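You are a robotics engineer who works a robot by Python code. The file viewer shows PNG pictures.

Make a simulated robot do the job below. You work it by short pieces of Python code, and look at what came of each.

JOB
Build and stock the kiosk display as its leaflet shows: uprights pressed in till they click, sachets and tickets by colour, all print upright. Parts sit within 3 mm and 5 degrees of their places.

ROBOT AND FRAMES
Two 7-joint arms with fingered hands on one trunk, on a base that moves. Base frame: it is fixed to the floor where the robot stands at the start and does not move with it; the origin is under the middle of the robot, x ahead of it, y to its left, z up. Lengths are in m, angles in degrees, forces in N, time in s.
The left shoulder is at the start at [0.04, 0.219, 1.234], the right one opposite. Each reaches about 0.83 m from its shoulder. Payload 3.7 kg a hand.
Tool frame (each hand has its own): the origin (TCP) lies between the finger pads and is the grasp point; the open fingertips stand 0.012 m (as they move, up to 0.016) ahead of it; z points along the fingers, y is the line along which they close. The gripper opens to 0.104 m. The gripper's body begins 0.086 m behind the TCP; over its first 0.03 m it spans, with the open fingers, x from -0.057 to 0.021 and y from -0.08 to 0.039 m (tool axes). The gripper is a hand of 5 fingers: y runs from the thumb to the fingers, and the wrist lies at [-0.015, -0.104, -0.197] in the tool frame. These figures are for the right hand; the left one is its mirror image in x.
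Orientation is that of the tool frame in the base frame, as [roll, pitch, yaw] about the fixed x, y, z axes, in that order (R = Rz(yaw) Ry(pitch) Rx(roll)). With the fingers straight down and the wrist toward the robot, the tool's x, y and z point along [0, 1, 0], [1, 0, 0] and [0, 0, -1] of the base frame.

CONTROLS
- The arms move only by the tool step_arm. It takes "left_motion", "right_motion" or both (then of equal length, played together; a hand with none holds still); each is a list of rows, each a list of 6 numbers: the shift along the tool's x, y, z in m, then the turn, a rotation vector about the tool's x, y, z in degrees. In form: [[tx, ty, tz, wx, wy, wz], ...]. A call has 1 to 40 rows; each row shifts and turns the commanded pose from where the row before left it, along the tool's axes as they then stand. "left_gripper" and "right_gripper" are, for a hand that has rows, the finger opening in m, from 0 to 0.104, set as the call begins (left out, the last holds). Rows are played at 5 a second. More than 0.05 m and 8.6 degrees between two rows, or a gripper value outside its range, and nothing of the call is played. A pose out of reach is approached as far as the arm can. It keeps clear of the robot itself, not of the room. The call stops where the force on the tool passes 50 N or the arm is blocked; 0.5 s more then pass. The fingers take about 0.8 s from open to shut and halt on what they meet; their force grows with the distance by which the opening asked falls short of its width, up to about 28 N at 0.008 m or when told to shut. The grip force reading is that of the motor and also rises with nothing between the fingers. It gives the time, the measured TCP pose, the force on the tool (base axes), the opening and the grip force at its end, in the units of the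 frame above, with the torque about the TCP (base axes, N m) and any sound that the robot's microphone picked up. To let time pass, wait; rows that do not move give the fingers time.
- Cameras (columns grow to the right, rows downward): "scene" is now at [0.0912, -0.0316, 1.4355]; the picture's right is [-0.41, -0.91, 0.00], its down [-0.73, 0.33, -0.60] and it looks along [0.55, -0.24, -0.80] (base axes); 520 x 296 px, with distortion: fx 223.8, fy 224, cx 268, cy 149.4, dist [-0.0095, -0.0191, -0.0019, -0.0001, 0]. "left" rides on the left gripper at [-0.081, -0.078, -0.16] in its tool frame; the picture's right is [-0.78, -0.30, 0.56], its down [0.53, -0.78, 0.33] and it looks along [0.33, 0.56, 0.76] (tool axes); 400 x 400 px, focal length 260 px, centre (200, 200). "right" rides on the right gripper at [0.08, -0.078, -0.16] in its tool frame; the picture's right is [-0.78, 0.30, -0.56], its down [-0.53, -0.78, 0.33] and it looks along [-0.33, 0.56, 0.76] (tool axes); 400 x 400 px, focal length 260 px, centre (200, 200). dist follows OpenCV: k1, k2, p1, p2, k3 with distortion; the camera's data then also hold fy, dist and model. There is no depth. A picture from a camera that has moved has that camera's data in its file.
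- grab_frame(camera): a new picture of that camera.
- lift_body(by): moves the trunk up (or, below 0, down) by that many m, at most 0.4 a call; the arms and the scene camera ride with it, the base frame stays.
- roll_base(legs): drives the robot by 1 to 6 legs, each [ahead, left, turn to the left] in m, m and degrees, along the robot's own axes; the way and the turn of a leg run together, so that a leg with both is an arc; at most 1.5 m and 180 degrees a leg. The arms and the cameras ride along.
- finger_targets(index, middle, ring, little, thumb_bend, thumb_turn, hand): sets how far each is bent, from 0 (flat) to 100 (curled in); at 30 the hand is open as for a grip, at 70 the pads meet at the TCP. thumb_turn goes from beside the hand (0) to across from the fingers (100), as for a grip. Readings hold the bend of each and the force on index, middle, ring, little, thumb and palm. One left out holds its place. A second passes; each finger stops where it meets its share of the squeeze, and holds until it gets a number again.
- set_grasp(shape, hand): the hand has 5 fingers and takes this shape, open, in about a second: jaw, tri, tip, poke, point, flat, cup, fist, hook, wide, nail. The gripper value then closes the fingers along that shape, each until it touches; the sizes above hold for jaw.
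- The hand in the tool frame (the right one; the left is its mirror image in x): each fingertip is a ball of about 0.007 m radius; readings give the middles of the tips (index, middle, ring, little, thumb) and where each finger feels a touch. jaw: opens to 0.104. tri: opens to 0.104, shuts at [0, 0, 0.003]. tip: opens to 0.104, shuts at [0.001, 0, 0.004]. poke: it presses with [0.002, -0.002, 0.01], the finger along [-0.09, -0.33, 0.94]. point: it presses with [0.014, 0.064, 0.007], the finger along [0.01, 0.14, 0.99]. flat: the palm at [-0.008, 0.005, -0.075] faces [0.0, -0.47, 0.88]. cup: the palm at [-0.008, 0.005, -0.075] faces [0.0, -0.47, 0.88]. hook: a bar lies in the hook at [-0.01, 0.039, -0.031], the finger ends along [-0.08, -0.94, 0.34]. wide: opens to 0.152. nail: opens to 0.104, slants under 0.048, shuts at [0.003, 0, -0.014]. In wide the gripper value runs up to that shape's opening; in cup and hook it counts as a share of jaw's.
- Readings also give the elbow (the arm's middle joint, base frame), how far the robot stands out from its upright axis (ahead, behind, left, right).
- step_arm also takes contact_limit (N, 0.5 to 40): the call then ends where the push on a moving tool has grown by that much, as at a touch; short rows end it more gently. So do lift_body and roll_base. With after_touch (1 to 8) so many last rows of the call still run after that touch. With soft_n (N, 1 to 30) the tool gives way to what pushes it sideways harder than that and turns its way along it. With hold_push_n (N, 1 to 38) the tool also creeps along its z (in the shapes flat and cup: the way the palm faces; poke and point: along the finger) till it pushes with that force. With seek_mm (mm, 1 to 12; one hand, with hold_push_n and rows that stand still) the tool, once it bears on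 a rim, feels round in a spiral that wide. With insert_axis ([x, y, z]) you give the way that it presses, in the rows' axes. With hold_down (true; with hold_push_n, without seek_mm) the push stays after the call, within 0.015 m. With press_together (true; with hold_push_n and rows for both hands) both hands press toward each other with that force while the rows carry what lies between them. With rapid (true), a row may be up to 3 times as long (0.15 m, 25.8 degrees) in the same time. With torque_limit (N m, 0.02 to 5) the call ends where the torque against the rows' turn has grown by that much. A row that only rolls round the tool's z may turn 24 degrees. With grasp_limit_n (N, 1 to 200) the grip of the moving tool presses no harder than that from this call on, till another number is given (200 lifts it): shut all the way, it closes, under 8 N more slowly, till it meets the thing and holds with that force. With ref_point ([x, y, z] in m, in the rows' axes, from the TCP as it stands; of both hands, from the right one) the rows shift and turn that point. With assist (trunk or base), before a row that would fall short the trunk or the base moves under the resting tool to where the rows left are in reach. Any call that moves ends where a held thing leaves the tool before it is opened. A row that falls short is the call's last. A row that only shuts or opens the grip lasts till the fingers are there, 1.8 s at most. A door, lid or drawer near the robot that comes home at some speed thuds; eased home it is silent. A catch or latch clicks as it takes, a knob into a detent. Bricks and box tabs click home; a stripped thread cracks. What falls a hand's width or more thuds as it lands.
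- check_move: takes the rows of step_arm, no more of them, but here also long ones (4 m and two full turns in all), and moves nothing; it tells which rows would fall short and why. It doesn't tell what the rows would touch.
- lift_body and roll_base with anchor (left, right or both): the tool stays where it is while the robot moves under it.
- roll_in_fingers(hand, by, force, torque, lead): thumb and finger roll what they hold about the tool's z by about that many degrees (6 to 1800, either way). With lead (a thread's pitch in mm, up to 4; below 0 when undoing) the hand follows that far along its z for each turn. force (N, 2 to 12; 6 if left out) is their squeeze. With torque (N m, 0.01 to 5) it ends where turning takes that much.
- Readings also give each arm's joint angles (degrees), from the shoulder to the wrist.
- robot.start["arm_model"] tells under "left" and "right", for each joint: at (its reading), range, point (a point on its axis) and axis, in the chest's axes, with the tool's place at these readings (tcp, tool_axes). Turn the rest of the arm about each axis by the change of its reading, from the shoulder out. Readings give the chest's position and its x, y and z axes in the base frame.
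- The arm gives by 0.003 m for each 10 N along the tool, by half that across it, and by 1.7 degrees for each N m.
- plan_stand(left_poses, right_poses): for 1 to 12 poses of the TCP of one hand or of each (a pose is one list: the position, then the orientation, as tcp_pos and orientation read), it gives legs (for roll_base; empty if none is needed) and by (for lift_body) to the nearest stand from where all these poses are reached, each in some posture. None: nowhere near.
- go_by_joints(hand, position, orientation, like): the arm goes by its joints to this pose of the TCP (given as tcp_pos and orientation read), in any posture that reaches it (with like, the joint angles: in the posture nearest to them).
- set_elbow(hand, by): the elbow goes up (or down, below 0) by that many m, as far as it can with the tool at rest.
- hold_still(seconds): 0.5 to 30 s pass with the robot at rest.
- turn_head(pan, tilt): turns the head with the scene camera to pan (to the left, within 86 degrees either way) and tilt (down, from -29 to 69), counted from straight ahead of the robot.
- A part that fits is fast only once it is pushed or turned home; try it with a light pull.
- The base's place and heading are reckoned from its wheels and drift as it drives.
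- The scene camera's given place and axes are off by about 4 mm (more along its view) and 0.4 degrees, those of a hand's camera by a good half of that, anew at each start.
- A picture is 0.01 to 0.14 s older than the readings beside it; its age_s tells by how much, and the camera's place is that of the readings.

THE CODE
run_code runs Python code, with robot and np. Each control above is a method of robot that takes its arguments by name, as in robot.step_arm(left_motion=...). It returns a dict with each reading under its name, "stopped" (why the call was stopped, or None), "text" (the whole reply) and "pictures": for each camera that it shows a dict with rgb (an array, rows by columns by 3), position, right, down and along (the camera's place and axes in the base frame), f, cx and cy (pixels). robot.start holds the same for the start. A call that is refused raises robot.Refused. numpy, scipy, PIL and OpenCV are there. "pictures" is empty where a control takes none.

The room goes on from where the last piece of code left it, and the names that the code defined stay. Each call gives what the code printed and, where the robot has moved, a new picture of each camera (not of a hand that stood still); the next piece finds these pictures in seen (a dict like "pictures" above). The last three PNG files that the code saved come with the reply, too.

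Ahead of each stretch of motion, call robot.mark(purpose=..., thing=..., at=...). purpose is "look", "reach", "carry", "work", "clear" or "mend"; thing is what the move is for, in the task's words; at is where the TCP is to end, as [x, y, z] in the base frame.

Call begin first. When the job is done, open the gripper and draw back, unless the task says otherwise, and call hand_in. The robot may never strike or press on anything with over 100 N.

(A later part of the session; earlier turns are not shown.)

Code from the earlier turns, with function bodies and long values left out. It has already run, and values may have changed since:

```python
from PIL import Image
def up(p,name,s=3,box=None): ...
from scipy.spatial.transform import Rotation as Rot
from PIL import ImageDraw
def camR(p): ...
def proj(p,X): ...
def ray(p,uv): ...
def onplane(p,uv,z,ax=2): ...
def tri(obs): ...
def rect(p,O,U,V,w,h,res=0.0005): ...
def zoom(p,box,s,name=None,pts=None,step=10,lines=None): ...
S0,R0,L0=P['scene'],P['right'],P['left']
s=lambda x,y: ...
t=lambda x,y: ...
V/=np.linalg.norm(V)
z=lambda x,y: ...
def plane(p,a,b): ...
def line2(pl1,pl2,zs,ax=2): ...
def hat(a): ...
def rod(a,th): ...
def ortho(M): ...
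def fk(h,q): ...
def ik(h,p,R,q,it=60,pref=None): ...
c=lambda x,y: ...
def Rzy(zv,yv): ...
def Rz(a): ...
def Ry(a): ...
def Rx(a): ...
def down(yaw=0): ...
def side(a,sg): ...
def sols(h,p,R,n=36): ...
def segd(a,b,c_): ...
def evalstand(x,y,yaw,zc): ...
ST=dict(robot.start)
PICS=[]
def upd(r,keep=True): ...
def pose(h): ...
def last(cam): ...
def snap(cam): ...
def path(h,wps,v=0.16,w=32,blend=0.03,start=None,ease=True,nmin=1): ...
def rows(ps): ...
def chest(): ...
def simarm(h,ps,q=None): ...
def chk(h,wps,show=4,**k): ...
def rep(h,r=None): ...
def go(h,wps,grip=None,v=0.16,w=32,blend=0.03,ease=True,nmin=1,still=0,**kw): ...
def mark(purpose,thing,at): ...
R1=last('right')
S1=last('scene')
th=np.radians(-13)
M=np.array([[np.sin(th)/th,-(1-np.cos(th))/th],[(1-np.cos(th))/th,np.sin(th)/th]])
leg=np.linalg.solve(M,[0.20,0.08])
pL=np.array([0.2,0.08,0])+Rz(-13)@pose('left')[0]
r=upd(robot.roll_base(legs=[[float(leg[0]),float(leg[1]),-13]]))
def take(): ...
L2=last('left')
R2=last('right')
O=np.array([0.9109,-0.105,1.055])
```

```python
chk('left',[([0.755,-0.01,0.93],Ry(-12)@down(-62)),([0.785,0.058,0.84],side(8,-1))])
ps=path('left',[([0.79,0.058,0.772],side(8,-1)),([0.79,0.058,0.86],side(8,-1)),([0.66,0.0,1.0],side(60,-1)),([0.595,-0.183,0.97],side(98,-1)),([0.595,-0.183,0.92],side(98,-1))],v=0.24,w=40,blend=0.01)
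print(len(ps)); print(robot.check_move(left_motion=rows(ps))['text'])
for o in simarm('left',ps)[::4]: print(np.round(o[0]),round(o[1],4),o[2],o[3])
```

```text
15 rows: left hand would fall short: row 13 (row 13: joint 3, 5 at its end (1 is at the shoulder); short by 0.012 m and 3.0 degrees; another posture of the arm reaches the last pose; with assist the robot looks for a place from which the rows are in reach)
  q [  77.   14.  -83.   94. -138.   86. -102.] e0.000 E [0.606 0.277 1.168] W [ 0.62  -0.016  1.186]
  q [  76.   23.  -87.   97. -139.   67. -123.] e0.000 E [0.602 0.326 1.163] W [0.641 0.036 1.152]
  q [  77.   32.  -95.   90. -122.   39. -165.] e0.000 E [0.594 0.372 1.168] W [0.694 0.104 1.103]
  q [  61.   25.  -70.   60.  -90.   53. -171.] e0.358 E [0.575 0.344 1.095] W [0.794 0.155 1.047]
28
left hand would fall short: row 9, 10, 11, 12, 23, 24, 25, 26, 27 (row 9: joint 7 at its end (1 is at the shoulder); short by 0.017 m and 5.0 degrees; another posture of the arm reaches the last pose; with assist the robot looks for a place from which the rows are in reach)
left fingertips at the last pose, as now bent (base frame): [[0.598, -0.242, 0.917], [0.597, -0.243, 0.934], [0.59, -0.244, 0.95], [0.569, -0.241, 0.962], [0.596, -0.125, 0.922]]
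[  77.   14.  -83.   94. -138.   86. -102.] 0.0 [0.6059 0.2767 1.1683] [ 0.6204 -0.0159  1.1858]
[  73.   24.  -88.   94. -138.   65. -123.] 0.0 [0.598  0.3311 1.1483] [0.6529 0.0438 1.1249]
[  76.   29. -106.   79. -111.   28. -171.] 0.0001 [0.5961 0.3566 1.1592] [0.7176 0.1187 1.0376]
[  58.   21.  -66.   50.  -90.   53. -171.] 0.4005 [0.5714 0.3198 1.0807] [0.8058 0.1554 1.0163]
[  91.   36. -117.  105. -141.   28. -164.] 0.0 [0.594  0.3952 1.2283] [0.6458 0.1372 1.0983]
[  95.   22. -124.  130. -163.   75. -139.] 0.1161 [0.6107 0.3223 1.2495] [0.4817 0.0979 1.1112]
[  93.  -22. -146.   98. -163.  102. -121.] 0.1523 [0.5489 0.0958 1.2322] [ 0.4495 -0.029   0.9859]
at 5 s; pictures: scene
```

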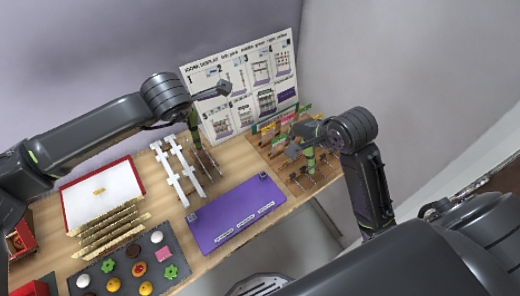

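```python
def lst(h,p,R,n=24,mm=3):
    C,Rc=chest(); so=sols(h,Rc.T@(np.array(p)-C),Rc.T@R,n)
    so.sort(key=lambda x:(x[0][5]>0,x[0][2]))
    for q,m,E,W in so:
        if m>mm and (E[0]>0.2 or abs(E[1])>0.18): print('   ',np.round(q),int(m),(Rc@E+C).round(2))
for n,p,R in [('pick',[0.79,0.058,0.772],side(8,-1)),('mid',[0.68,0.0,0.98],side(55,-1)),('insL',[0.595,0.068,0.92],side(98,-1)),('insR',[0.595,-0.183,0.92],side(98,-1)),('barpick',[0.77,-0.05,0.79],side(0,-1)),('barpl',[0.595,-0.058,0.89],down())]:
    print(n); lst('left',p,R,18)
```

```text
pick
    [  75.   21. -122.   53.  149.  -28.  -85.] 14 [0.6  0.31 1.15]
    [  67.   24. -100.   53.  121.  -34.  -73.] 43 [0.58 0.33 1.11]
    [ 57.  24. -79.  53.  99. -43. -68.] 46 [0.57 0.34 1.08]
    [ 49.  20. -57.  53.  81. -52. -68.] 43 [0.55 0.33 1.04]
    [ 42.  15. -37.  53.  65. -61. -71.] 37 [0.52 0.3  1.01]
    [ 38.   7. -18.  53.  50. -69. -77.] 30 [0.51 0.27 1.  ]
    [ 37.  -1.  -0.  53.  34. -75. -84.] 21 [0.49 0.23 0.99]
    [ 38. -10.  18.  53.  18. -79. -92.] 13 [0.49 0.19 1.  ]
    [  42.  -17.   37.   53.    2.  -80. -101.] 5 [0.49 0.16 1.02]
    [  82.  -17.  144.   53.  -77.  -54. -137.] 3 [0.57 0.14 1.18]
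    [  82.   15. -142.   53.    5.   26.   75.] 5 [0.61 0.29 1.17]
    [  75.   21. -122.   53.  -31.   28.   95.] 25 [0.6  0.31 1.15]
    [  67.   24. -100.   53.  -59.   34.  107.] 46 [0.58 0.33 1.11]
    [ 57.  24. -79.  53. -81.  43. 112.] 46 [0.57 0.34 1.08]
    [ 49.  20. -57.  53. -99.  52. 112.] 43 [0.55 0.33 1.04]
    [  42.   15.  -37.   53. -115.   61.  109.] 37 [0.52 0.3  1.01]
    [  38.    7.  -18.   53. -130.   69.  103.] 30 [0.51 0.27 1.  ]
    [  37.   -1.   -0.   53. -146.   75.   96.] 18 [0.49 0.23 0.99]
    [ 82. -17. 144.  53. 103.  54.  43.] 3 [0.57 0.14 1.18]
mid
    [ 107.   18. -137.  124.    1.  -60.   59.] 10 [0.6  0.3  1.31]
    [  92.   29. -120.  124.    3.  -61.   38.] 19 [0.61 0.36 1.23]
    [  73.   35. -100.  124.    4.  -62.   17.] 19 [0.59 0.39 1.15]
    [ 53.  34. -77. 124.   5. -64.  -3.] 19 [0.55 0.4  1.07]
    [ 35.  28. -57. 124.   6. -66. -23.] 19 [0.49 0.38 1.  ]
    [ 21.  17. -41. 124.   6. -67. -43.] 19 [0.43 0.34 0.95]
    [ 11.   3. -29. 124.   5. -69. -63.] 19 [0.37 0.27 0.93]
insL
    [  53.   31. -129.  115.  -68.  -92.   22.] 17 [0.54 0.38 1.06]
    [  36.   38. -108.  115.  -77.  -75.   17.] 28 [0.48 0.43 1.02]
    [ 15.  40. -83. 115. -86. -58.  14.] 28 [0.4  0.45 0.99]
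    [ -4.  35. -59. 115. -96. -41.  14.] 28 [0.32 0.45 0.96]
    [ -18.   24.  -41.  115. -112.  -24.   22.] 28 [0.24 0.42 0.95]
    [-33.  -5. -14. 115. 122. -19. 131.] 18 [0.13 0.29 0.96]
    [  53.   31. -129.  115.  112.   92. -158.] 14 [0.54 0.38 1.06]
    [  36.   38. -108.  115.  103.   75. -163.] 8 [0.48 0.43 1.02]
    [  15.   40.  -83.  115.   94.   58. -166.] 5 [0.4  0.45 0.99]
    [  -4.   35.  -59.  115.   84.   41. -166.] 6 [0.32 0.45 0.96]
    [ -18.   24.  -41.  115.   68.   24. -158.] 13 [0.24 0.42 0.95]
    [ -28.   10.  -26.  115.   16.   11. -114.] 28 [0.18 0.36 0.95]
    [-33.  -5. -14. 115. -58.  19. -49.] 18 [0.13 0.29 0.96]
insR
    [  59.  -15. -128.   77.  -35.  -90.   27.] 7 [0.52 0.13 1.07]
    [  49.   -9. -114.   77.  -49.  -82.   17.] 14 [0.5  0.17 1.02]
    [  37.   -5. -100.   77.  -63.  -71.   10.] 17 [0.47 0.2  0.98]
    [  59.  -15. -128.   77.  145.   90. -153.] 7 [0.52 0.13 1.07]
    [  49.   -9. -114.   77.  131.   82. -163.] 9 [0.5  0.17 1.02]
barpick
    [  72.    3. -114.   33.  142.  -41.  -73.] 21 [0.59 0.22 1.13]
    [ 67.   5. -95.  33. 119. -46. -67.] 27 [0.58 0.23 1.11]
    [ 61.   4. -75.  33.  98. -51. -65.] 27 [0.57 0.23 1.08]
    [ 56.   2. -56.  33.  79. -57. -65.] 25 [0.56 0.22 1.07]
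    [ 52.  -2. -36.  33.  61. -63. -67.] 21 [0.54 0.21 1.05]
    [ 50.  -7. -17.  33.  44. -67. -71.] 16 [0.53 0.19 1.04]
    [ 49. -12.   2.  33.  27. -71. -76.] 10 [0.52 0.17 1.04]
    [ 50. -18.  21.  33.   9. -72. -82.] 5 [0.51 0.15 1.05]
    [  76.    0. -134.   33.  -12.   39.   99.] 13 [0.59 0.21 1.15]
    [  72.    3. -114.   33.  -38.   41.  107.] 26 [0.59 0.22 1.13]
    [ 67.   5. -95.  33. -61.  46. 113.] 27 [0.58 0.23 1.11]
    [ 61.   4. -75.  33. -82.  51. 115.] 27 [0.57 0.23 1.08]
    [  56.    2.  -56.   33. -101.   57.  115.] 25 [0.56 0.22 1.07]
    [  52.   -2.  -36.   33. -119.   63.  113.] 21 [0.54 0.21 1.05]
    [  50.   -7.  -17.   33. -136.   67.  109.] 16 [0.53 0.19 1.04]
    [  49.  -12.    2.   33. -153.   71.  104.] 10 [0.52 0.17 1.04]
barpl
    [ 106.  -12. -133.  103.   63.  -66.  140.] 10 [0.57 0.14 1.3 ]
    [  94.   -3. -122.  103.   54.  -80.  131.] 20 [0.6  0.18 1.24]
    [  80.    3. -108.  103.   43.  -92.  120.] 22 [0.6  0.22 1.17]
    [  65.    6.  -94.  103.   29. -102.  107.] 13 [0.58 0.24 1.1 ]
    [  50.    5.  -79.  103.   13. -108.   92.] 7 [0.54 0.24 1.03]
    [  36.    1.  -65.  103.   -4. -109.   75.] 5 [0.48 0.23 0.98]
    [ 106.  -12. -133.  103. -117.   66.  -40.] 10 [0.57 0.14 1.3 ]
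    [  94.   -3. -122.  103. -126.   80.  -49.] 20 [0.6  0.18 1.24]
    [  80.    3. -108.  103. -137.   92.  -60.] 22 [0.6  0.22 1.17]
    [  65.    6.  -94.  103. -151.  102.  -73.] 13 [0.58 0.24 1.1 ]
at 5 s; pictures: none, as the robot has not moved
```

```python
def handsph(h,op=0.104):
    o=op/2; sp=[]
    for x in (0.006,-0.011,-0.028,-0.043):
        sp+= [([x,o+0.007,0.003],0.008),([x,o*0.6+0.032,-0.03],0.01),([x,0.035+o*0.3,-0.065],0.012)]
    sp+=[([0,-o-0.007,0.003],0.008),([0,-o*0.6-0.025,-0.035],0.012),([0,-0.04,-0.08],0.022)]
    for x in (0.0,-0.033): sp+=[([x,0.015,-0.085],0.024),([x,-0.02,-0.105],0.024)]
    sp+=[([-0.015,-0.05,-0.127],0.035),([-0.015,-0.075,-0.158],0.042),([-0.015,-0.104,-0.197],0.058),([0.08,-0.082,-0.165],0.024),([0.045,-0.08,-0.163],0.012)]
    c_=np.array([s_[0] for s_ in sp]); r_=np.array([s_[1] for s_ in sp])
    if h=='left': c_[:,0]*=-1
    return c_,r_
def armsph(h,q,op=0.104):
    C,Rc=chest(); p,R,pts,_=fk(h,q); c_,r_=handsph(h,op)
    cs=[c_@R.T+p]+[np.linspace(pts[3],pts[5],6),np.linspace(pts[1],pts[3],5)[2:]]
    return np.vstack(cs)@Rc.T+C, np.r_[r_,[0.05]*6,[0.055]*3]
def boxd(c_,lo,hi):
    d=np.maximum(np.array(lo)-c_,c_-np.array(hi)); return np.linalg.norm(np.maximum(d,0),axis=1)+np.minimum(d.max(1),0)
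ENV={'table':([0.455,-0.54,0.72],[1.0,1.5,0.755]),'backwall':([0.96,-1,0],[1.2,2,2.5]),'tray':([0.64,-0.51,0.75],[0.78,-0.26,0.85]),'post':([-0.5,-0.6,0],[0.28,-0.40,2.2]),
     'leaf1':([0.82,-0.55,0.75],[0.9,-0.11,0.85]),'leaf2':([0.85,-0.55,0.85],[0.95,-0.11,0.95]),'leaf3':([0.88,-0.55,0.95],[0.95,-0.11,1.055]),'rwall':([0.28,-0.9,0],[0.55,-0.56,2.5]),'rwall2':([0.55,-0.9,0],[1.0,-0.59,2.5])}
def clear(h,q,op=0.104,skip=(),other=True):
    c_,r_=armsph(h,q,op); best=(9,None)
    for n,(lo,hi) in ENV.items():
        if n in skip: continue
        d=boxd(c_,lo,hi)-r_; best=min(best,(round(float(d.min()),3),n+':%d'%d.argmin()))
    if other:
        o='right' if h=='left' else 'left'; c2,r2=armsph(o,np.array(ST[o+'_joint angles']))
        d=np.linalg.norm(c_[:,None]-c2[None],axis=2)-r_[:,None]-r2[None]; best=min(best,(round(float(d.min()),3),'other'))
    return best
def wfk(h,q):
    C,Rc=chest(); p,R,pts,_=fk(h,q); return Rc@p+C,Rc@R
CAM={'left':dict(t=np.array([-0.081,-0.078,-0.16])),'right':dict(t=np.array([0.08,-0.078,-0.16]))}
for h in CAM:
    ts=[];Rs=[]
    for p in PICS:
        if p['cam']==h: ts.append(p['tcp'][1].T@(p['position']-p['tcp'][0]));Rs.append(camR(p)@p['tcp'][1])
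    CAM[h]=dict(t=np.mean(ts,0),R=ortho(np.mean(Rs,0))); print(h,np.array(ts),CAM[h]['R'])
def vcam(h,p,R):
    M=CAM[h]['R']@R.T; return dict(position=p+R@CAM[h]['t'],right=M[0],down=M[1],along=M[2],f=260.2,cx=200.,cy=200.)
q0=np.array(ST['left_joint angles']); C,Rc=chest(); res=[]
for x in (0.70,0.73,0.76):
 for y in (0.02,0.06,0.12):
  for zz in (0.88,0.93):
   for a in (8,25):
    p=np.array([x,y,zz]);R=side(a,-1)
    for q,m,E,W in sols('left',Rc.T@(p-C),Rc.T@R,24):
        if q[5]<0 and m>12 and -115<q[2]<-50:
            cl=min(clear('left',q0+(q-q0)*u) for u in np.linspace(0.15,1,12)); res.append((cl,x,y,zz,a,np.round(q)))
res.sort(key=lambda r:-r[0][0])
for r in res[:14]: print(r)
print([r for r in res if r[1]==0.76][:4])
```

```text
left [[-0.0808 -0.0779 -0.1586]
 [-0.0806 -0.0777 -0.1587]
 [-0.0811 -0.0765 -0.1606]] [[-0.7765 -0.2964  0.5561]
 [ 0.5344 -0.7773  0.3319]
 [ 0.3339  0.5549  0.7619]]
right [[ 0.0823 -0.0758 -0.1606]
 [ 0.0822 -0.0774 -0.1599]
 [ 0.0829 -0.0776 -0.1587]] [[-0.7765  0.2949 -0.5568]
 [-0.5341 -0.777   0.3333]
 [-0.3343  0.5562  0.7608]]
((0.093, 'other'), 0.76, 0.12, 0.88, 25, array([  84.,   48., -114.,   97.,   72.,  -20.,  -25.]))
((0.092, 'other'), 0.73, 0.12, 0.88, 25, array([  84.,   50., -114.,  104.,   58.,  -21.,  -11.]))
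((0.088, 'other'), 0.76, 0.12, 0.93, 25, array([  92.,   50., -115.,  101.,   78.,  -24.,  -26.]))
((0.087, 'other'), 0.76, 0.12, 0.88, 25, array([ 68.,  50., -91.,  97.,  70., -31., -34.]))
((0.085, 'other'), 0.73, 0.12, 0.88, 25, array([ 66.,  52., -91., 104.,  61., -32., -25.]))
((0.082, 'other'), 0.7, 0.12, 0.88, 25, array([ 64.,  55., -90., 111.,  53., -33., -17.]))
((0.082, 'other'), 0.76, 0.12, 0.93, 25, array([ 75.,  52., -91., 101.,  74., -35., -32.]))
((0.079, 'other'), 0.7, 0.12, 0.93, 8, array([ 58.,  51., -67., 103.,  84., -56., -35.]))
((0.078, 'other'), 0.73, 0.12, 0.93, 25, array([ 73.,  55., -91., 109.,  66., -36., -25.]))
((0.078, 'leaf3:0'), 0.76, 0.12, 0.93, 25, array([ 57.,  50., -68., 101.,  69., -47., -38.]))
((0.076, 'other'), 0.73, 0.12, 0.88, 8, array([  86.,   46., -113.,   91.,  109.,  -30.,  -49.]))
((0.076, 'other'), 0.76, 0.06, 0.93, 25, array([  88.,   41., -109.,   98.,   69.,  -28.,  -16.]))
((0.075, 'other'), 0.7, 0.12, 0.88, 8, array([ 69.,  51., -91.,  99.,  89., -40., -38.]))
((0.075, 'other'), 0.7, 0.12, 0.88, 8, array([  86.,   48., -114.,   99.,  100.,  -28.,  -40.]))
[((0.093, 'other'), 0.76, 0.12, 0.88, 25, array([  84.,   48., -114.,   97.,   72.,  -20.,  -25.])), ((0.088, 'other'), 0.76, 0.12, 0.93, 25, array([  92.,   50., -115.,  101.,   78.,  -24.,  -26.])), ((0.087, 'other'), 0.76, 0.12, 0.88, 25, array([ 68.,  50., -91.,  97.,  70., -31., -34.])), ((0.082, 'other'), 0.76, 0.12, 0.93, 25, array([ 75.,  52., -91., 101.,  74., -35., -32.]))]
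at 5 s; pictures: none, as the robot has not moved
```

```python
print(R1['position']-R0['position'], np.array([0.37,-0.255,0.95])-np.array(robot.start['right_tcp_pos']))
for i in range(2):
    p=snap('left'); print(p['position'],p['along'],p['right'])
print(L2['position'],L2['along'],L2['right'],pose('left')[0], wfk('left',np.array(ST['left_joint angles']))[0])
print(L2['rgb'].astype(float).mean(), np.std(p['rgb'].astype(float)-L2['rgb']))
qT=np.array([68.,50,-91,97,70,-31,-34])
for u in np.linspace(0,1,11):
    q=q0+(qT-q0)*u; p,R=wfk('left',q); vc=vcam('left',p,R)
    print(round(u,1),p.round(3),vc['position'].round(2),clear('left',q),proj(vc,np.array([[0.885,-0.49,0.97],[0.845,-0.49,0.84],[0.845,-0.38,0.84],[0.6,-0.38,0.78],[0.55,-0.06,0.78],[0.79,0.03,0.78]])).round().tolist())
```

```text
[ 0.0544  0.0902 -0.0106] [ 0.0565  0.0901 -0.011 ]
[ 0.6261 -0.1158  1.1488] [ 0.6142  0.2    -0.7634] [-0.4658 -0.689  -0.5552]
[ 0.6261 -0.1158  1.1488] [ 0.6142  0.2    -0.7634] [-0.4658 -0.689  -0.5552]
[ 0.6261 -0.1158  1.1488] [ 0.6142  0.2    -0.7634] [-0.4658 -0.689  -0.5552] [ 0.719  -0.0534  0.9885] [ 0.7181 -0.0533  0.9909]
119.66742708333334 2.2129752899683304
0.0 [ 0.718 -0.053  0.991] [ 0.62 -0.11  1.15] (0.085, 'leaf2:0') [[478.0, -229.0], [488.0, -62.0], [406.0, 19.0], [686.0, 143.0], [414.0, 419.0], [218.0, 274.0]]
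0.1 [ 0.654 -0.073  0.966] [ 0.63 -0.1   1.16] (0.122, 'leaf2:1') [[421.0, -240.0], [384.0, -54.0], [317.0, -2.0], [435.0, 145.0], [266.0, 321.0], [122.0, 219.0]]
0.2 [ 0.6   -0.095  0.98 ] [ 0.66 -0.08  1.17] (0.132, 'other') [[440.0, -262.0], [346.0, -70.0], [282.0, -44.0], [325.0, 135.0], [170.0, 259.0], [23.0, 140.0]]
0.3 [ 0.575 -0.115  1.022] [ 0.69 -0.05  1.16] (0.088, 'other') [[486.0, -214.0], [346.0, -80.0], [288.0, -88.0], [260.0, 115.0], [89.0, 196.0], [-102.0, -12.0]]
0.4 [ 0.591 -0.127  1.071] [ 0.73 -0.01  1.14] (0.094, 'other') [[483.0, -80.0], [357.0, -54.0], [322.0, -93.0], [217.0, 88.0], [15.0, 107.0], [-287.0, -408.0]]
0.5 [ 0.644 -0.124  1.106] [0.76 0.03 1.1 ] (0.099, 'other') [[420.0, 50.0], [349.0, 4.0], [343.0, -41.0], [190.0, 55.0], [-51.0, -32.0], [-546.0, -1996.0]]
0.6 [ 0.715 -0.099  1.109] [0.76 0.08 1.05] (0.148, 'other') [[336.0, 127.0], [315.0, 61.0], [326.0, 31.0], [175.0, 20.0], [-77.0, -249.0], [699.0, -4359.0]]
0.7 [ 0.782 -0.054  1.075] [0.74 0.13 1.01] (0.117, 'leaf3:0') [[255.0, 155.0], [265.0, 94.0], [282.0, 83.0], [171.0, -17.0], [15.0, -491.0], [800.0, -726.0]]
0.8 [0.818 0.005 1.013] [0.71 0.16 0.98] (0.088, 'leaf2:0') [[181.0, 147.0], [212.0, 100.0], [228.0, 102.0], [177.0, -50.0], [228.0, -514.0], [514.0, -17.0]]
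0.9 [0.812 0.069 0.941] [0.66 0.19 0.98] (0.109, 'leaf2:9') [[113.0, 105.0], [162.0, 79.0], [174.0, 92.0], [190.0, -73.0], [359.0, -290.0], [350.0, 149.0]]
1.0 [0.762 0.123 0.881] [0.62 0.2  0.99] (0.112, 'table:0') [[53.0, 27.0], [119.0, 33.0], [126.0, 55.0], [206.0, -78.0], [358.0, -83.0], [238.0, 189.0]]
at 5 s; pictures: none, as the robot has not moved
```

```python
def rpy(R): return [float(x) for x in Rot.from_matrix(R).as_euler('xyz',degrees=True)]
tg=[0.76,0.12,0.88]
mark('reach','first upright',tg)
r=upd(robot.go_by_joints(hand='left',position=tg,orientation=rpy(side(25,-1)),like=[float(x) for x in qT])); rep('left',r)
```

```text
left t 10.8 stop: None p [0.7597, 0.1197, 0.8811] o [-179.9, -24.9, -0.1] F [-0.9, 0.2, 0.2] M [0.0, 0.01, 0.01] w 0.1038 g 0.1 ff [0.0, 0.0, 0.0, 0.1, 0.1, 0.0] 
   q [66.0, 49.8, -88.4, 97.1, 70.2, -32.0, -35.0] E [0.5401, 0.4646, 1.1447]
at 11 s; pictures: scene, left
```

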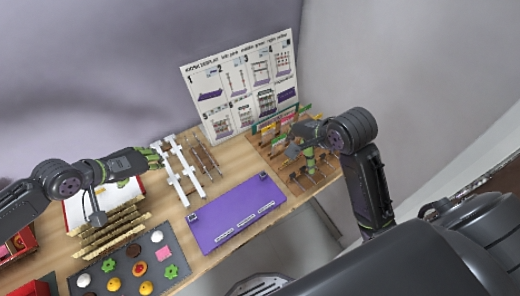

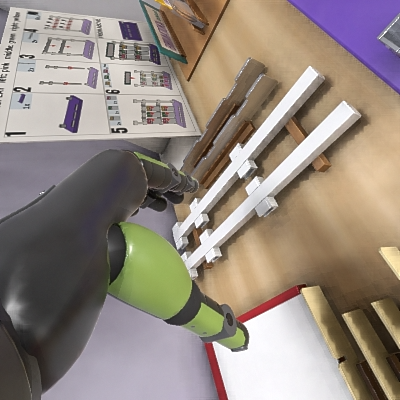

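```python
take();L3=last('left');S3=last('scene')
zoom(L3,(170,50,370,290),6,'a.png')
zoom(S3,(140,110,300,265),8,'b.png')
zoom(L3,(0,0,240,150),5,'c.png')
print(L3['position'],L3['tcp'][1].T@(L3['position']-L3['tcp'][0]))
```

```text
[0.6202 0.1973 0.9908] [-0.0805 -0.0776 -0.1582]
at 11 s; pictures: a.png, b.png, c.png
```

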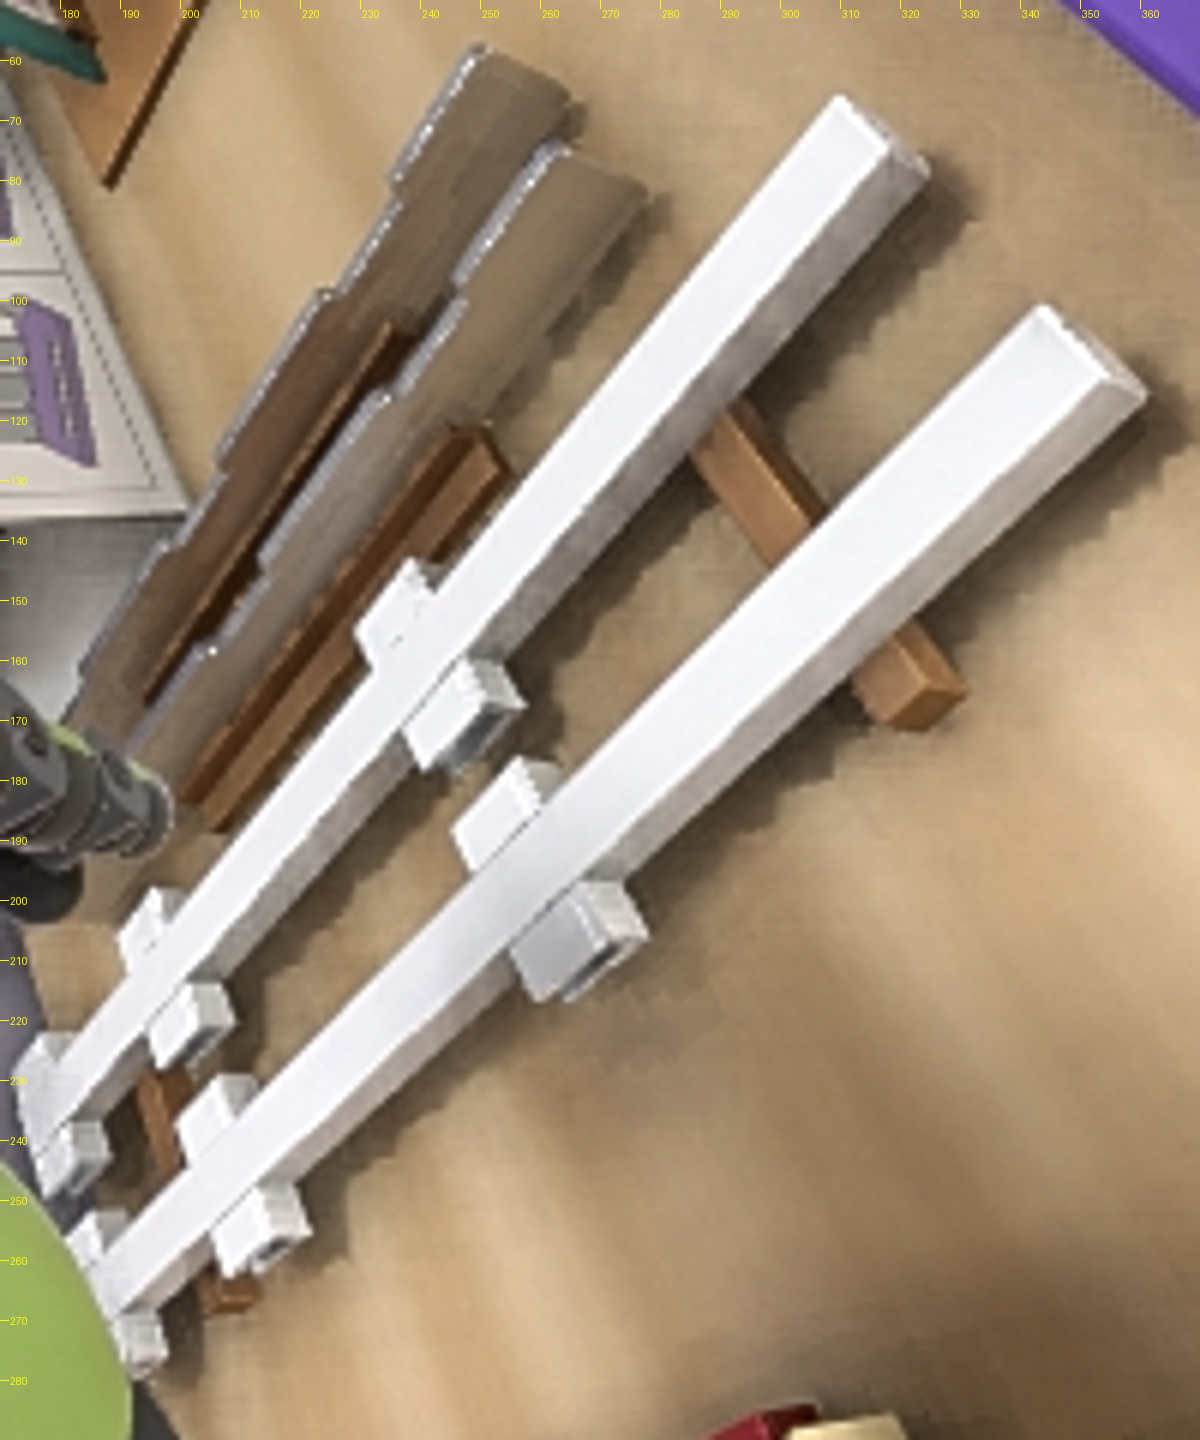

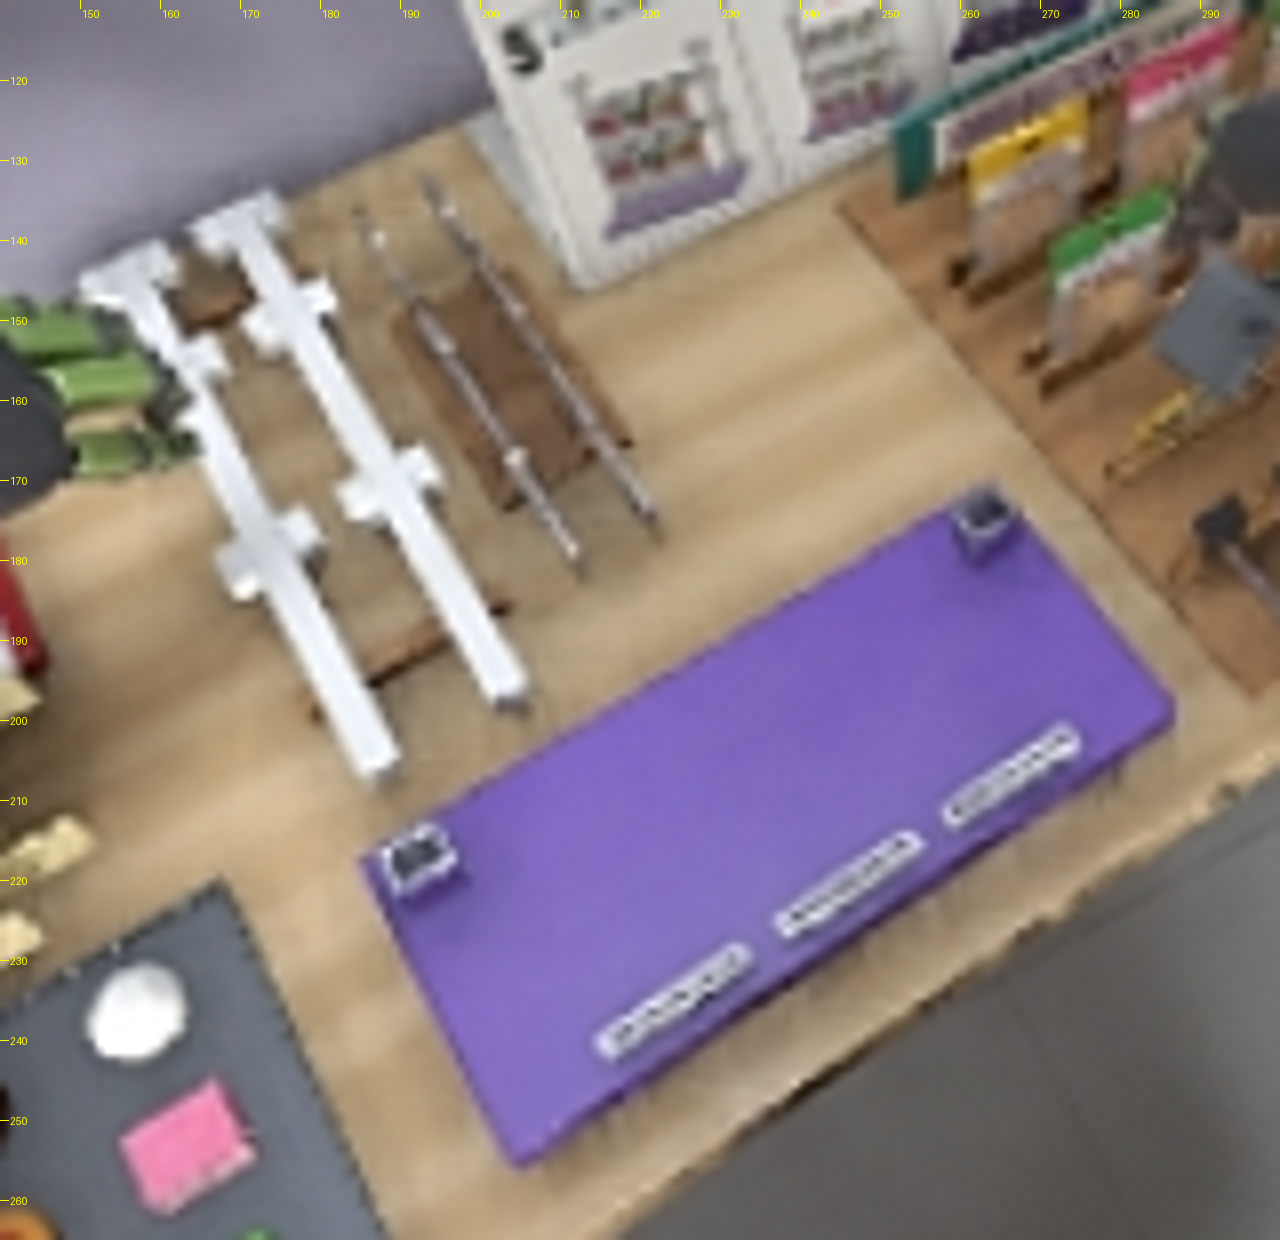

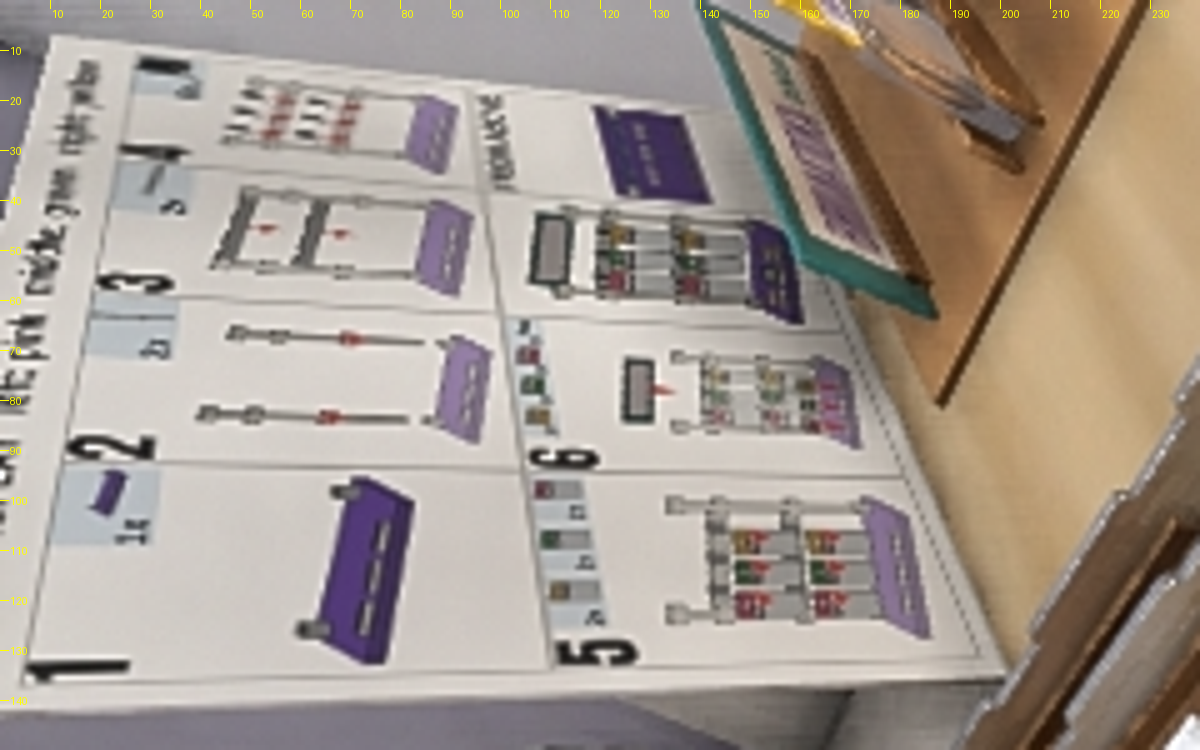

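```python
from scipy.optimize import least_squares
from scipy.sparse import lil_matrix
S0,R0,L0=[[p for p in PICS if p['cam']==c_][0] for c_ in ('scene','right','left')]
OBS={}   # name -> {pic id: (u,v,sigma)}
def ob(p,name,uv,sg=0.5): OBS.setdefault(name,{})[p['id']]=(float(uv[0]),float(uv[1]),sg)
def obz(p,x0,y0,sc,d,sg=0.5):
    for n,(x,y) in d.items(): ob(p,n,(x0+x/sc,y0+y/sc),sg)
def epoch(p): return 0 if p['t']<3 else 1
SOL=dict(mount={c_:np.zeros(6) for c_ in('scene','left','right')},ep={0:np.zeros(3)},pic={},pts={})
def corr(p,mount=None,ep=None,dp=None):
    mount=SOL['mount'][p['cam']] if mount is None else mount
    dp=SOL['pic'].get(p['id'],np.zeros(6)) if dp is None else dp
    M=ortho(camR(p)) if 'M' not in p else p['M']; p['M']=M
    m=mount+dp
    pos=p['position']+M.T@m[:3]; M2=Rot.from_rotvec(m[3:]).as_matrix()@M
    e=epoch(p)
    if e in SOL['ep']:
        ep=SOL['ep'][e] if ep is None else ep
        Q=Rz(np.degrees(ep[2])); c0=np.array([0.6,0,0]); pos=Q@(pos-c0)+c0+np.array([ep[0],ep[1],0]); M2=M2@Q.T
    o=dict(p); o.update(position=pos,right=M2[0],down=M2[1],along=M2[2]); return o
EXTRA=[]  # functions of the points dict giving residuals
def BA(verbose=True,sp=0.0006,sr=0.1):
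    names=[n for n in OBS if len(OBS[n])>=2]; ids=sorted({i for n in names for i in OBS[n]}); cams=['scene','left','right']; eps=sorted(SOL['ep'])
    for n in names:
        if n not in SOL['pts']: SOL['pts'][n]=tri([(corr(PICS[i]),o[:2]) for i,o in OBS[n].items()])[0]
    x0=np.r_[np.concatenate([SOL['mount'][c_] for c_ in cams]),np.concatenate([SOL['ep'][e] for e in eps]),np.concatenate([SOL['pic'].get(i,np.zeros(6)) for i in ids]),np.concatenate([SOL['pts'][n] for n in names])]
    o1=18;o2=o1+3*len(eps);o3=o2+6*len(ids)
    per={i:[(k,OBS[n][i]) for k,n in enumerate(names) if i in OBS[n]] for i in ids}
    per={i:(np.array([a for a,b in v]),np.array([b for a,b in v])) for i,v in per.items()}
    pm=np.r_[[0.004]*3,[np.radians(0.4)]*3,([0.0025]*3+[np.radians(0.25)]*3)*2]
    pp=np.concatenate([np.r_[[sp]*3,[np.radians(sr)]*3] for i in ids])
    def f(x):
        X=x[o3:].reshape(-1,3); r=[]
        for j,i in enumerate(ids):
            p=PICS[i];k=cams.index(p['cam']);e=epoch(p)
            cp=corr(p,x[6*k:6*k+6],x[o1+3*eps.index(e):o1+3*eps.index(e)+3] if e in eps else None,x[o2+6*j:o2+6*j+6])
            r.append(((proj(cp,X[per[i][0]])-per[i][1][:,:2])/per[i][1][:,2:]).ravel())
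        r+=[x[:18]/pm,x[o1:o2]/np.tile([0.01,0.01,0.02],len(eps)),x[o2:o3]/pp]
        D=dict(zip(names,X)); D['_mount']={c_:x[6*k:6*k+6] for k,c_ in enumerate(cams)}
        for g in EXTRA: r.append(np.atleast_1d(g(D)))
        return np.concatenate(r)
    so=least_squares(f,x0,loss='soft_l1',f_scale=2.0,x_scale=0.001,max_nfev=15); x=so.x
    for k,c_ in enumerate(cams): SOL['mount'][c_]=x[6*k:6*k+6]
    for k,e in enumerate(eps): SOL['ep'][e]=x[o1+3*k:o1+3*k+3]
    for j,i in enumerate(ids): SOL['pic'][i]=x[o2+6*j:o2+6*j+6]
    for k,n in enumerate(names): SOL['pts'][n]=x[o3+3*k:o3+3*k+3]
    cov=np.linalg.pinv(so.jac.T@so.jac); sd=np.sqrt(np.diag(cov)); SOL['sd']={n:sd[o3+3*k:o3+3*k+3] for k,n in enumerate(names)}
    print('rms',np.sqrt(np.mean(so.fun**2)))
    for k,c_ in enumerate(cams): print(c_,(x[6*k:6*k+3]*1e3).round(1),np.degrees(x[6*k+3:6*k+6]).round(2),'sd',(sd[6*k:6*k+3]*1e3).round(1),np.degrees(sd[6*k+3:6*k+6]).round(2))
    print('ep',SOL['ep'])
    for n in names:
        if verbose is True and n.startswith('lf'): continue
        if verbose is True or (verbose and any(n.startswith(v) for v in verbose)):
            print(n,SOL['pts'][n],(SOL['sd'][n]*1e3).round(1),{i:tuple(float(v) for v in (proj(corr(PICS[i]),SOL['pts'][n])-o[:2]).round(1)) for i,o in OBS[n].items()})
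obz(L3,170,50,6,{'u1R':(1043,305),'u1L':(1112,372),'u2R':(840,95),'u2L':(888,142),'u2cRf':(355,628),'u2cRn':(411,559),'u1cRf':(452,830),'u1cRn':(521,758),'u2cLn':(495,700),'u2cLf':(427,768),'u2dRf':(118,938),'u2dLf':(168,1065),'b1n':(557,144),'b2n':(485,48),'lfBL':(186,514),'trayBL':(106,184)})
obz(L2,155,165,6,{'u1L':(592,1334),'u1R':(647,1297),'u2L':(793,1198),'u2R':(848,1158),'u2cLf':(431,697),'u2cLn':(478,770),'u2cRf':(550,600),'u2cRn':(592,668),'u1cRf':(390,731),'u1cRn':(433,800),'u2dLf':(246,383),'u2dRf':(340,292),'b1n':(886,880),'b2n':(1019,770),'lfBL':(757,232)})
obz(L0,160,80,8,{'u2L':(622,1122),'u2R':(692,1090),'u1L':(408,1248),'u1R':(470,1218),'u2cLf':(400,710),'u2cLn':(432,765),'u2cRf':(534,610),'u2cRn':(562,666),'u2dLf':(278,400),'u2dRf':(398,312),'u1cRf':(350,742),'u1cRn':(375,798),'b1n':(786,838),'b2n':(944,740),'lfBL':(853,270)})
obz(L0,220,0,7,{'trayBL':(835,513)})
obz(L0,0,0,3,{'sL':(652,782),'sR':(1165,510)})
obz(S3,140,110,8,{'sL':(418,857),'sR':(988,510),'trayBL':(835,207),'lfBL':(580,290),'baseFL':(514,1160),'baseFR':(1175,705),'u1L':(368,778),'u1R':(398,760),'u2L':(498,700),'u2R':(528,685),'baseBL':(362,858)},0.6)
obz(S0,150,0,6,{'sL':(181,968),'sR':(598,843),'trayBL':(572,648),'lfBL':(392,672),'baseFR':(692,982),'baseFL':(195,1155)},0.6)
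obz(R0,90,30,6,{'sR':(145,222),'trayBL':(530,148)},0.6); obz(R0,0,0,3,{'baseFR':(250,372),'lfBL':(398,14)},0.6)
obz(R1,0,0,3,{'sR':(452,362),'baseFR':(366,550),'lfBL':(482,132),'trayBL':(614,277)},0.6)
BA()
zoom(R2,(0,0,200,330),4,'a.png')
```

```text
rms 0.4950362274148315
scene [ 0.1 -0.2  0.3] [ 0.14 -0.47 -0.33] sd [3.4 3.1 3.2] [0.23 0.25 0.28]
left [-1.2  0.7 -0. ] [-0.2  -0.08 -0.02] sd [1.9 1.4 1.9] [0.18 0.19 0.19]
right [2.4 0.7 1.2] [-0.06  0.08  0.16] sd [2.  2.1 2.2] [0.21 0.21 0.22]
ep {0: array([ 0.0018,  0.0008, -0.0002])}
u1R [0.6464 0.0527 0.7846] [1.3 1.3 3. ] {13: (0.2, -0.1), 8: (-0.2, -0.1), 2: (0.0, -0.2), 11: (0.4, -0.4)}
u1L [0.6468 0.0677 0.7848] [1.3 1.3 3. ] {13: (-0.1, 0.0), 8: (-0.2, 0.1), 2: (0.5, 0.2), 11: (-0.5, 0.1)}
u2R [ 0.6443 -0.001   0.785 ] [1.3 1.4 2.9] {13: (0.1, -0.0), 8: (0.3, -0.2), 2: (-0.4, 0.1), 11: (0.0, -0.3)}
u2L [0.6446 0.0135 0.7861] [1.3 1.4 2.9] {13: (-0.2, 0.0), 8: (-0.2, -0.0), 2: (0.4, 0.4), 11: (-0.5, 0.2)}
u2cRf [ 0.7708 -0.0184  0.7845] [1.2 1.3 3. ] {13: (0.2, -0.1), 8: (-0.3, 0.1), 2: (0.2, -0.3)}
u2cRn [ 0.7512 -0.0174  0.7846] [1.1 1.3 3. ] {13: (-0.2, 0.0), 8: (0.0, -0.1), 2: (0.1, 0.4)}
u1cRf [0.7732 0.036  0.7841] [1.2 1.2 3. ] {13: (0.4, -0.1), 8: (-0.1, 0.1), 2: (-0.2, -0.7)}
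u1cRn [0.7531 0.036  0.7833] [1.2 1.2 3. ] {13: (-0.1, 0.0), 8: (-0.1, 0.0), 2: (0.2, 0.1)}
u2cLn [0.752  0.0215 0.7824] [1.2 1.3 3. ] {13: (0.0, -0.1), 8: (0.1, -0.4), 2: (-0.4, 0.5)}
u2cLf [0.7719 0.0212 0.7842] [1.2 1.3 3. ] {13: (0.1, 0.1), 8: (0.3, 0.3), 2: (-0.2, -0.7)}
u2dRf [ 0.8815 -0.0222  0.7837] [1.6 1.4 3.2] {13: (0.2, -0.1), 8: (-0.1, 0.0), 2: (-0.1, -0.2)}
u2dLf [0.8818 0.0171 0.7835] [1.6 1.3 3.2] {13: (-0.5, 0.2), 8: (0.1, 0.0), 2: (0.4, 0.6)}
b1n [ 0.6773 -0.043   0.7915] [1.2 1.4 2.9] {13: (0.1, -0.2), 8: (-0.1, -0.2), 2: (-0.1, 0.0)}
b2n [ 0.677  -0.0782  0.7905] [1.2 1.6 2.9] {13: (-0.4, 0.5), 8: (0.6, 0.4), 2: (-0.1, 0.0)}
trayBL [ 0.7897 -0.2441  0.7641] [1.6 2.3 3.2] {13: (-0.1, 0.1), 2: (0.0, -0.3), 11: (0.3, -0.3), 0: (0.3, -0.1), 1: (-1.0, -0.1), 4: (-0.3, 0.2)}
sL [0.5963 0.0642 0.8043] [2.4 2.  4.8] {2: (-0.0, -0.1), 11: (0.1, 0.2), 0: (0.0, -0.1)}
sR [ 0.5867 -0.184   0.8065] [2.1 1.9 3. ] {2: (-0.1, 0.4), 11: (-0.1, 0.1), 0: (-0.2, -1.1), 1: (0.1, -0.0), 4: (0.4, 0.2)}
baseFL [0.4953 0.0872 0.7747] [ 4.9  2.4 11.2] {11: (0.1, -0.2), 0: (-0.2, 0.2)}
baseFR [ 0.4841 -0.1992  0.7775] [2.8 2.1 4.1] {11: (0.0, 0.2), 0: (-0.4, 0.3), 1: (-0.0, -0.1), 4: (0.3, 0.1)}
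at 11 s; pictures: a.png
```

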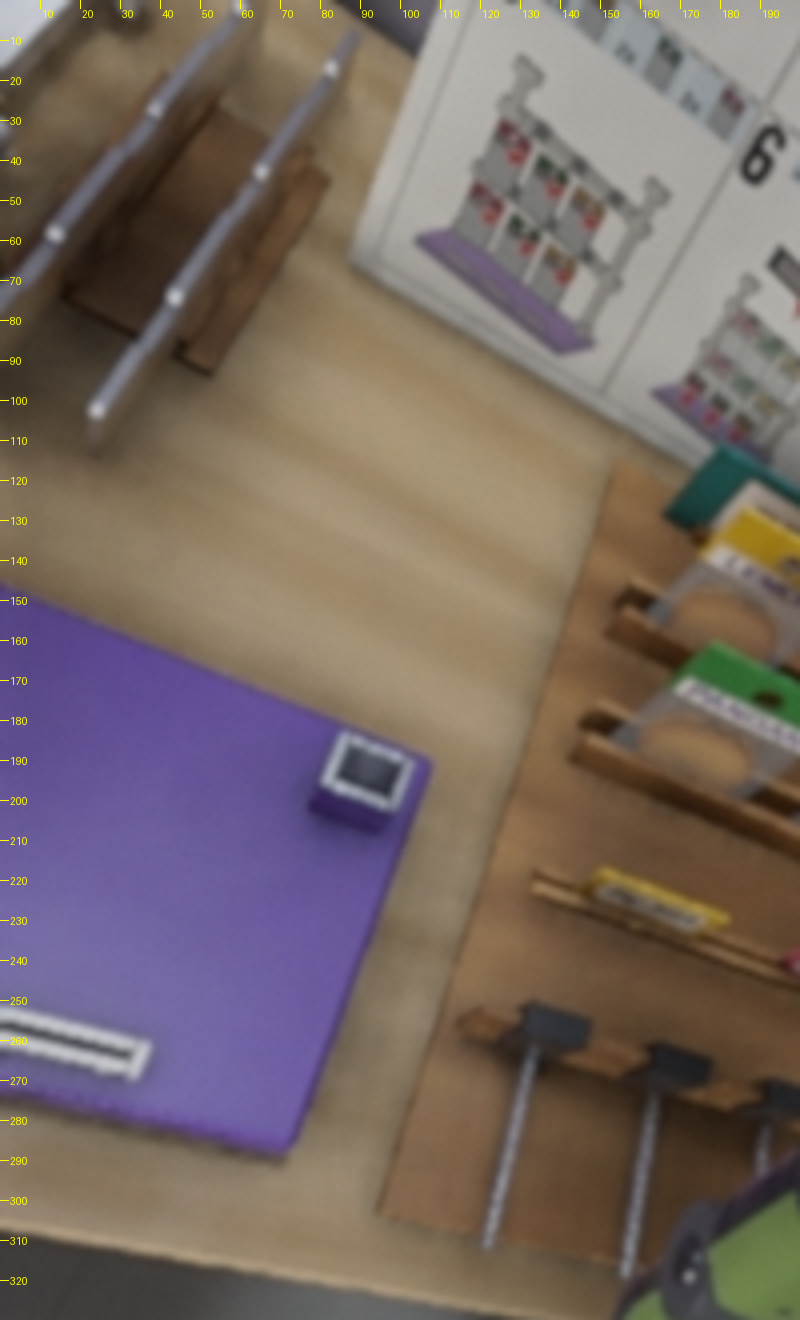

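```python
obz(R2,0,0,4,{'sR':(367,771),'baseFR':(288,1150),'lfBL':(348,260),'trayBL':(614,461),'b2n':(96,411)},0.5)
def tipsov(p,box,sc,name=None,tips=None,rad=0.007):
    h=p['cam']; cp=corr(p); im=zoom(cp,box,sc); d=ImageDraw.Draw(im)
    c0=corr(p,dp=np.zeros(6))
    for tp in (ST[h+'_fingertips'] if tips is None else tips):
        cc=SOL['mount'][h]; M=Rot.from_rotvec(cc[3:]).as_matrix()@CAM[h]['R']; tt=CAM[h]['t']+CAM[h]['R'].T@cc[:3]
        vc=dict(position=tt,right=M[0],down=M[1],along=M[2],f=260.2,cx=200,cy=200)
        v=np.array(tp)-tt; a=np.cross(v,[1,0,0]);a/=np.linalg.norm(a);b=np.cross(v,a);b/=np.linalg.norm(b)
        pts=[tuple((proj(vc,np.array(tp)+rad*(a*np.cos(u)+b*np.sin(u)))-box[:2])*sc) for u in np.linspace(0,2*np.pi,40)]
        d.line(pts,fill='red')
    if name: im.save(name)
    return im
for h in CAM:
    ts=[p['tcp'][1].T@(p['position']-p['tcp'][0]) for p in PICS if p['cam']==h]; print(h,np.array(ts))
CAM['left']['t']=np.array([-0.0807,-0.0775,-0.159])
BA(False)
a=tipsov(L3,(140,150,215,225),9);b=tipsov(L3,(195,290,270,365),9);c_=tipsov(R2,(190,150,265,225),9);d_=tipsov(R0,(135,290,210,365),9)
Image.fromarray(np.vstack([np.hstack([a,b]),np.hstack([c_,d_])])).save('a.png')
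print(ST['left_fingertips'],robot.start['left_fingertips'])
```

```text
left [[-0.0808 -0.0779 -0.1586]
 [-0.0806 -0.0777 -0.1587]
 [-0.0811 -0.0765 -0.1606]
 [-0.0811 -0.0765 -0.1606]
 [-0.0811 -0.0765 -0.1606]
 [-0.0805 -0.0776 -0.1582]]
right [[ 0.0823 -0.0758 -0.1606]
 [ 0.0822 -0.0774 -0.1599]
 [ 0.0829 -0.0776 -0.1587]
 [ 0.0802 -0.0777 -0.1598]]
rms 0.514067460295838
scene [ 0.5 -0.9  0.3] [ 0.17 -0.44 -0.24] sd [3.3 3.1 3.1] [0.23 0.25 0.26]
left [-0.7  0.5  1. ] [-0.18 -0.03 -0.01] sd [1.8 1.3 1.8] [0.17 0.18 0.18]
right [ 2.2  1.1 -0. ] [-0.04  0.05  0.13] sd [1.8 1.9 1.9] [0.2  0.19 0.2 ]
ep {0: array([0.0021, 0.0002, 0.0035])}
[[-0.0066, 0.0581, 0.0034], [0.0109, 0.059, 0.0035], [0.0282, 0.0606, 0.0], [0.0428, 0.0567, -0.0182], [-0.0001, -0.0592, 0.0016]] [[-0.0066, 0.0581, 0.0034], [0.0109, 0.059, 0.0035], [0.0282, 0.0606, 0.0], [0.0428, 0.0567, -0.0182], [-0.0001, -0.0592, 0.0016]]
at 11 s; pictures: a.png
```

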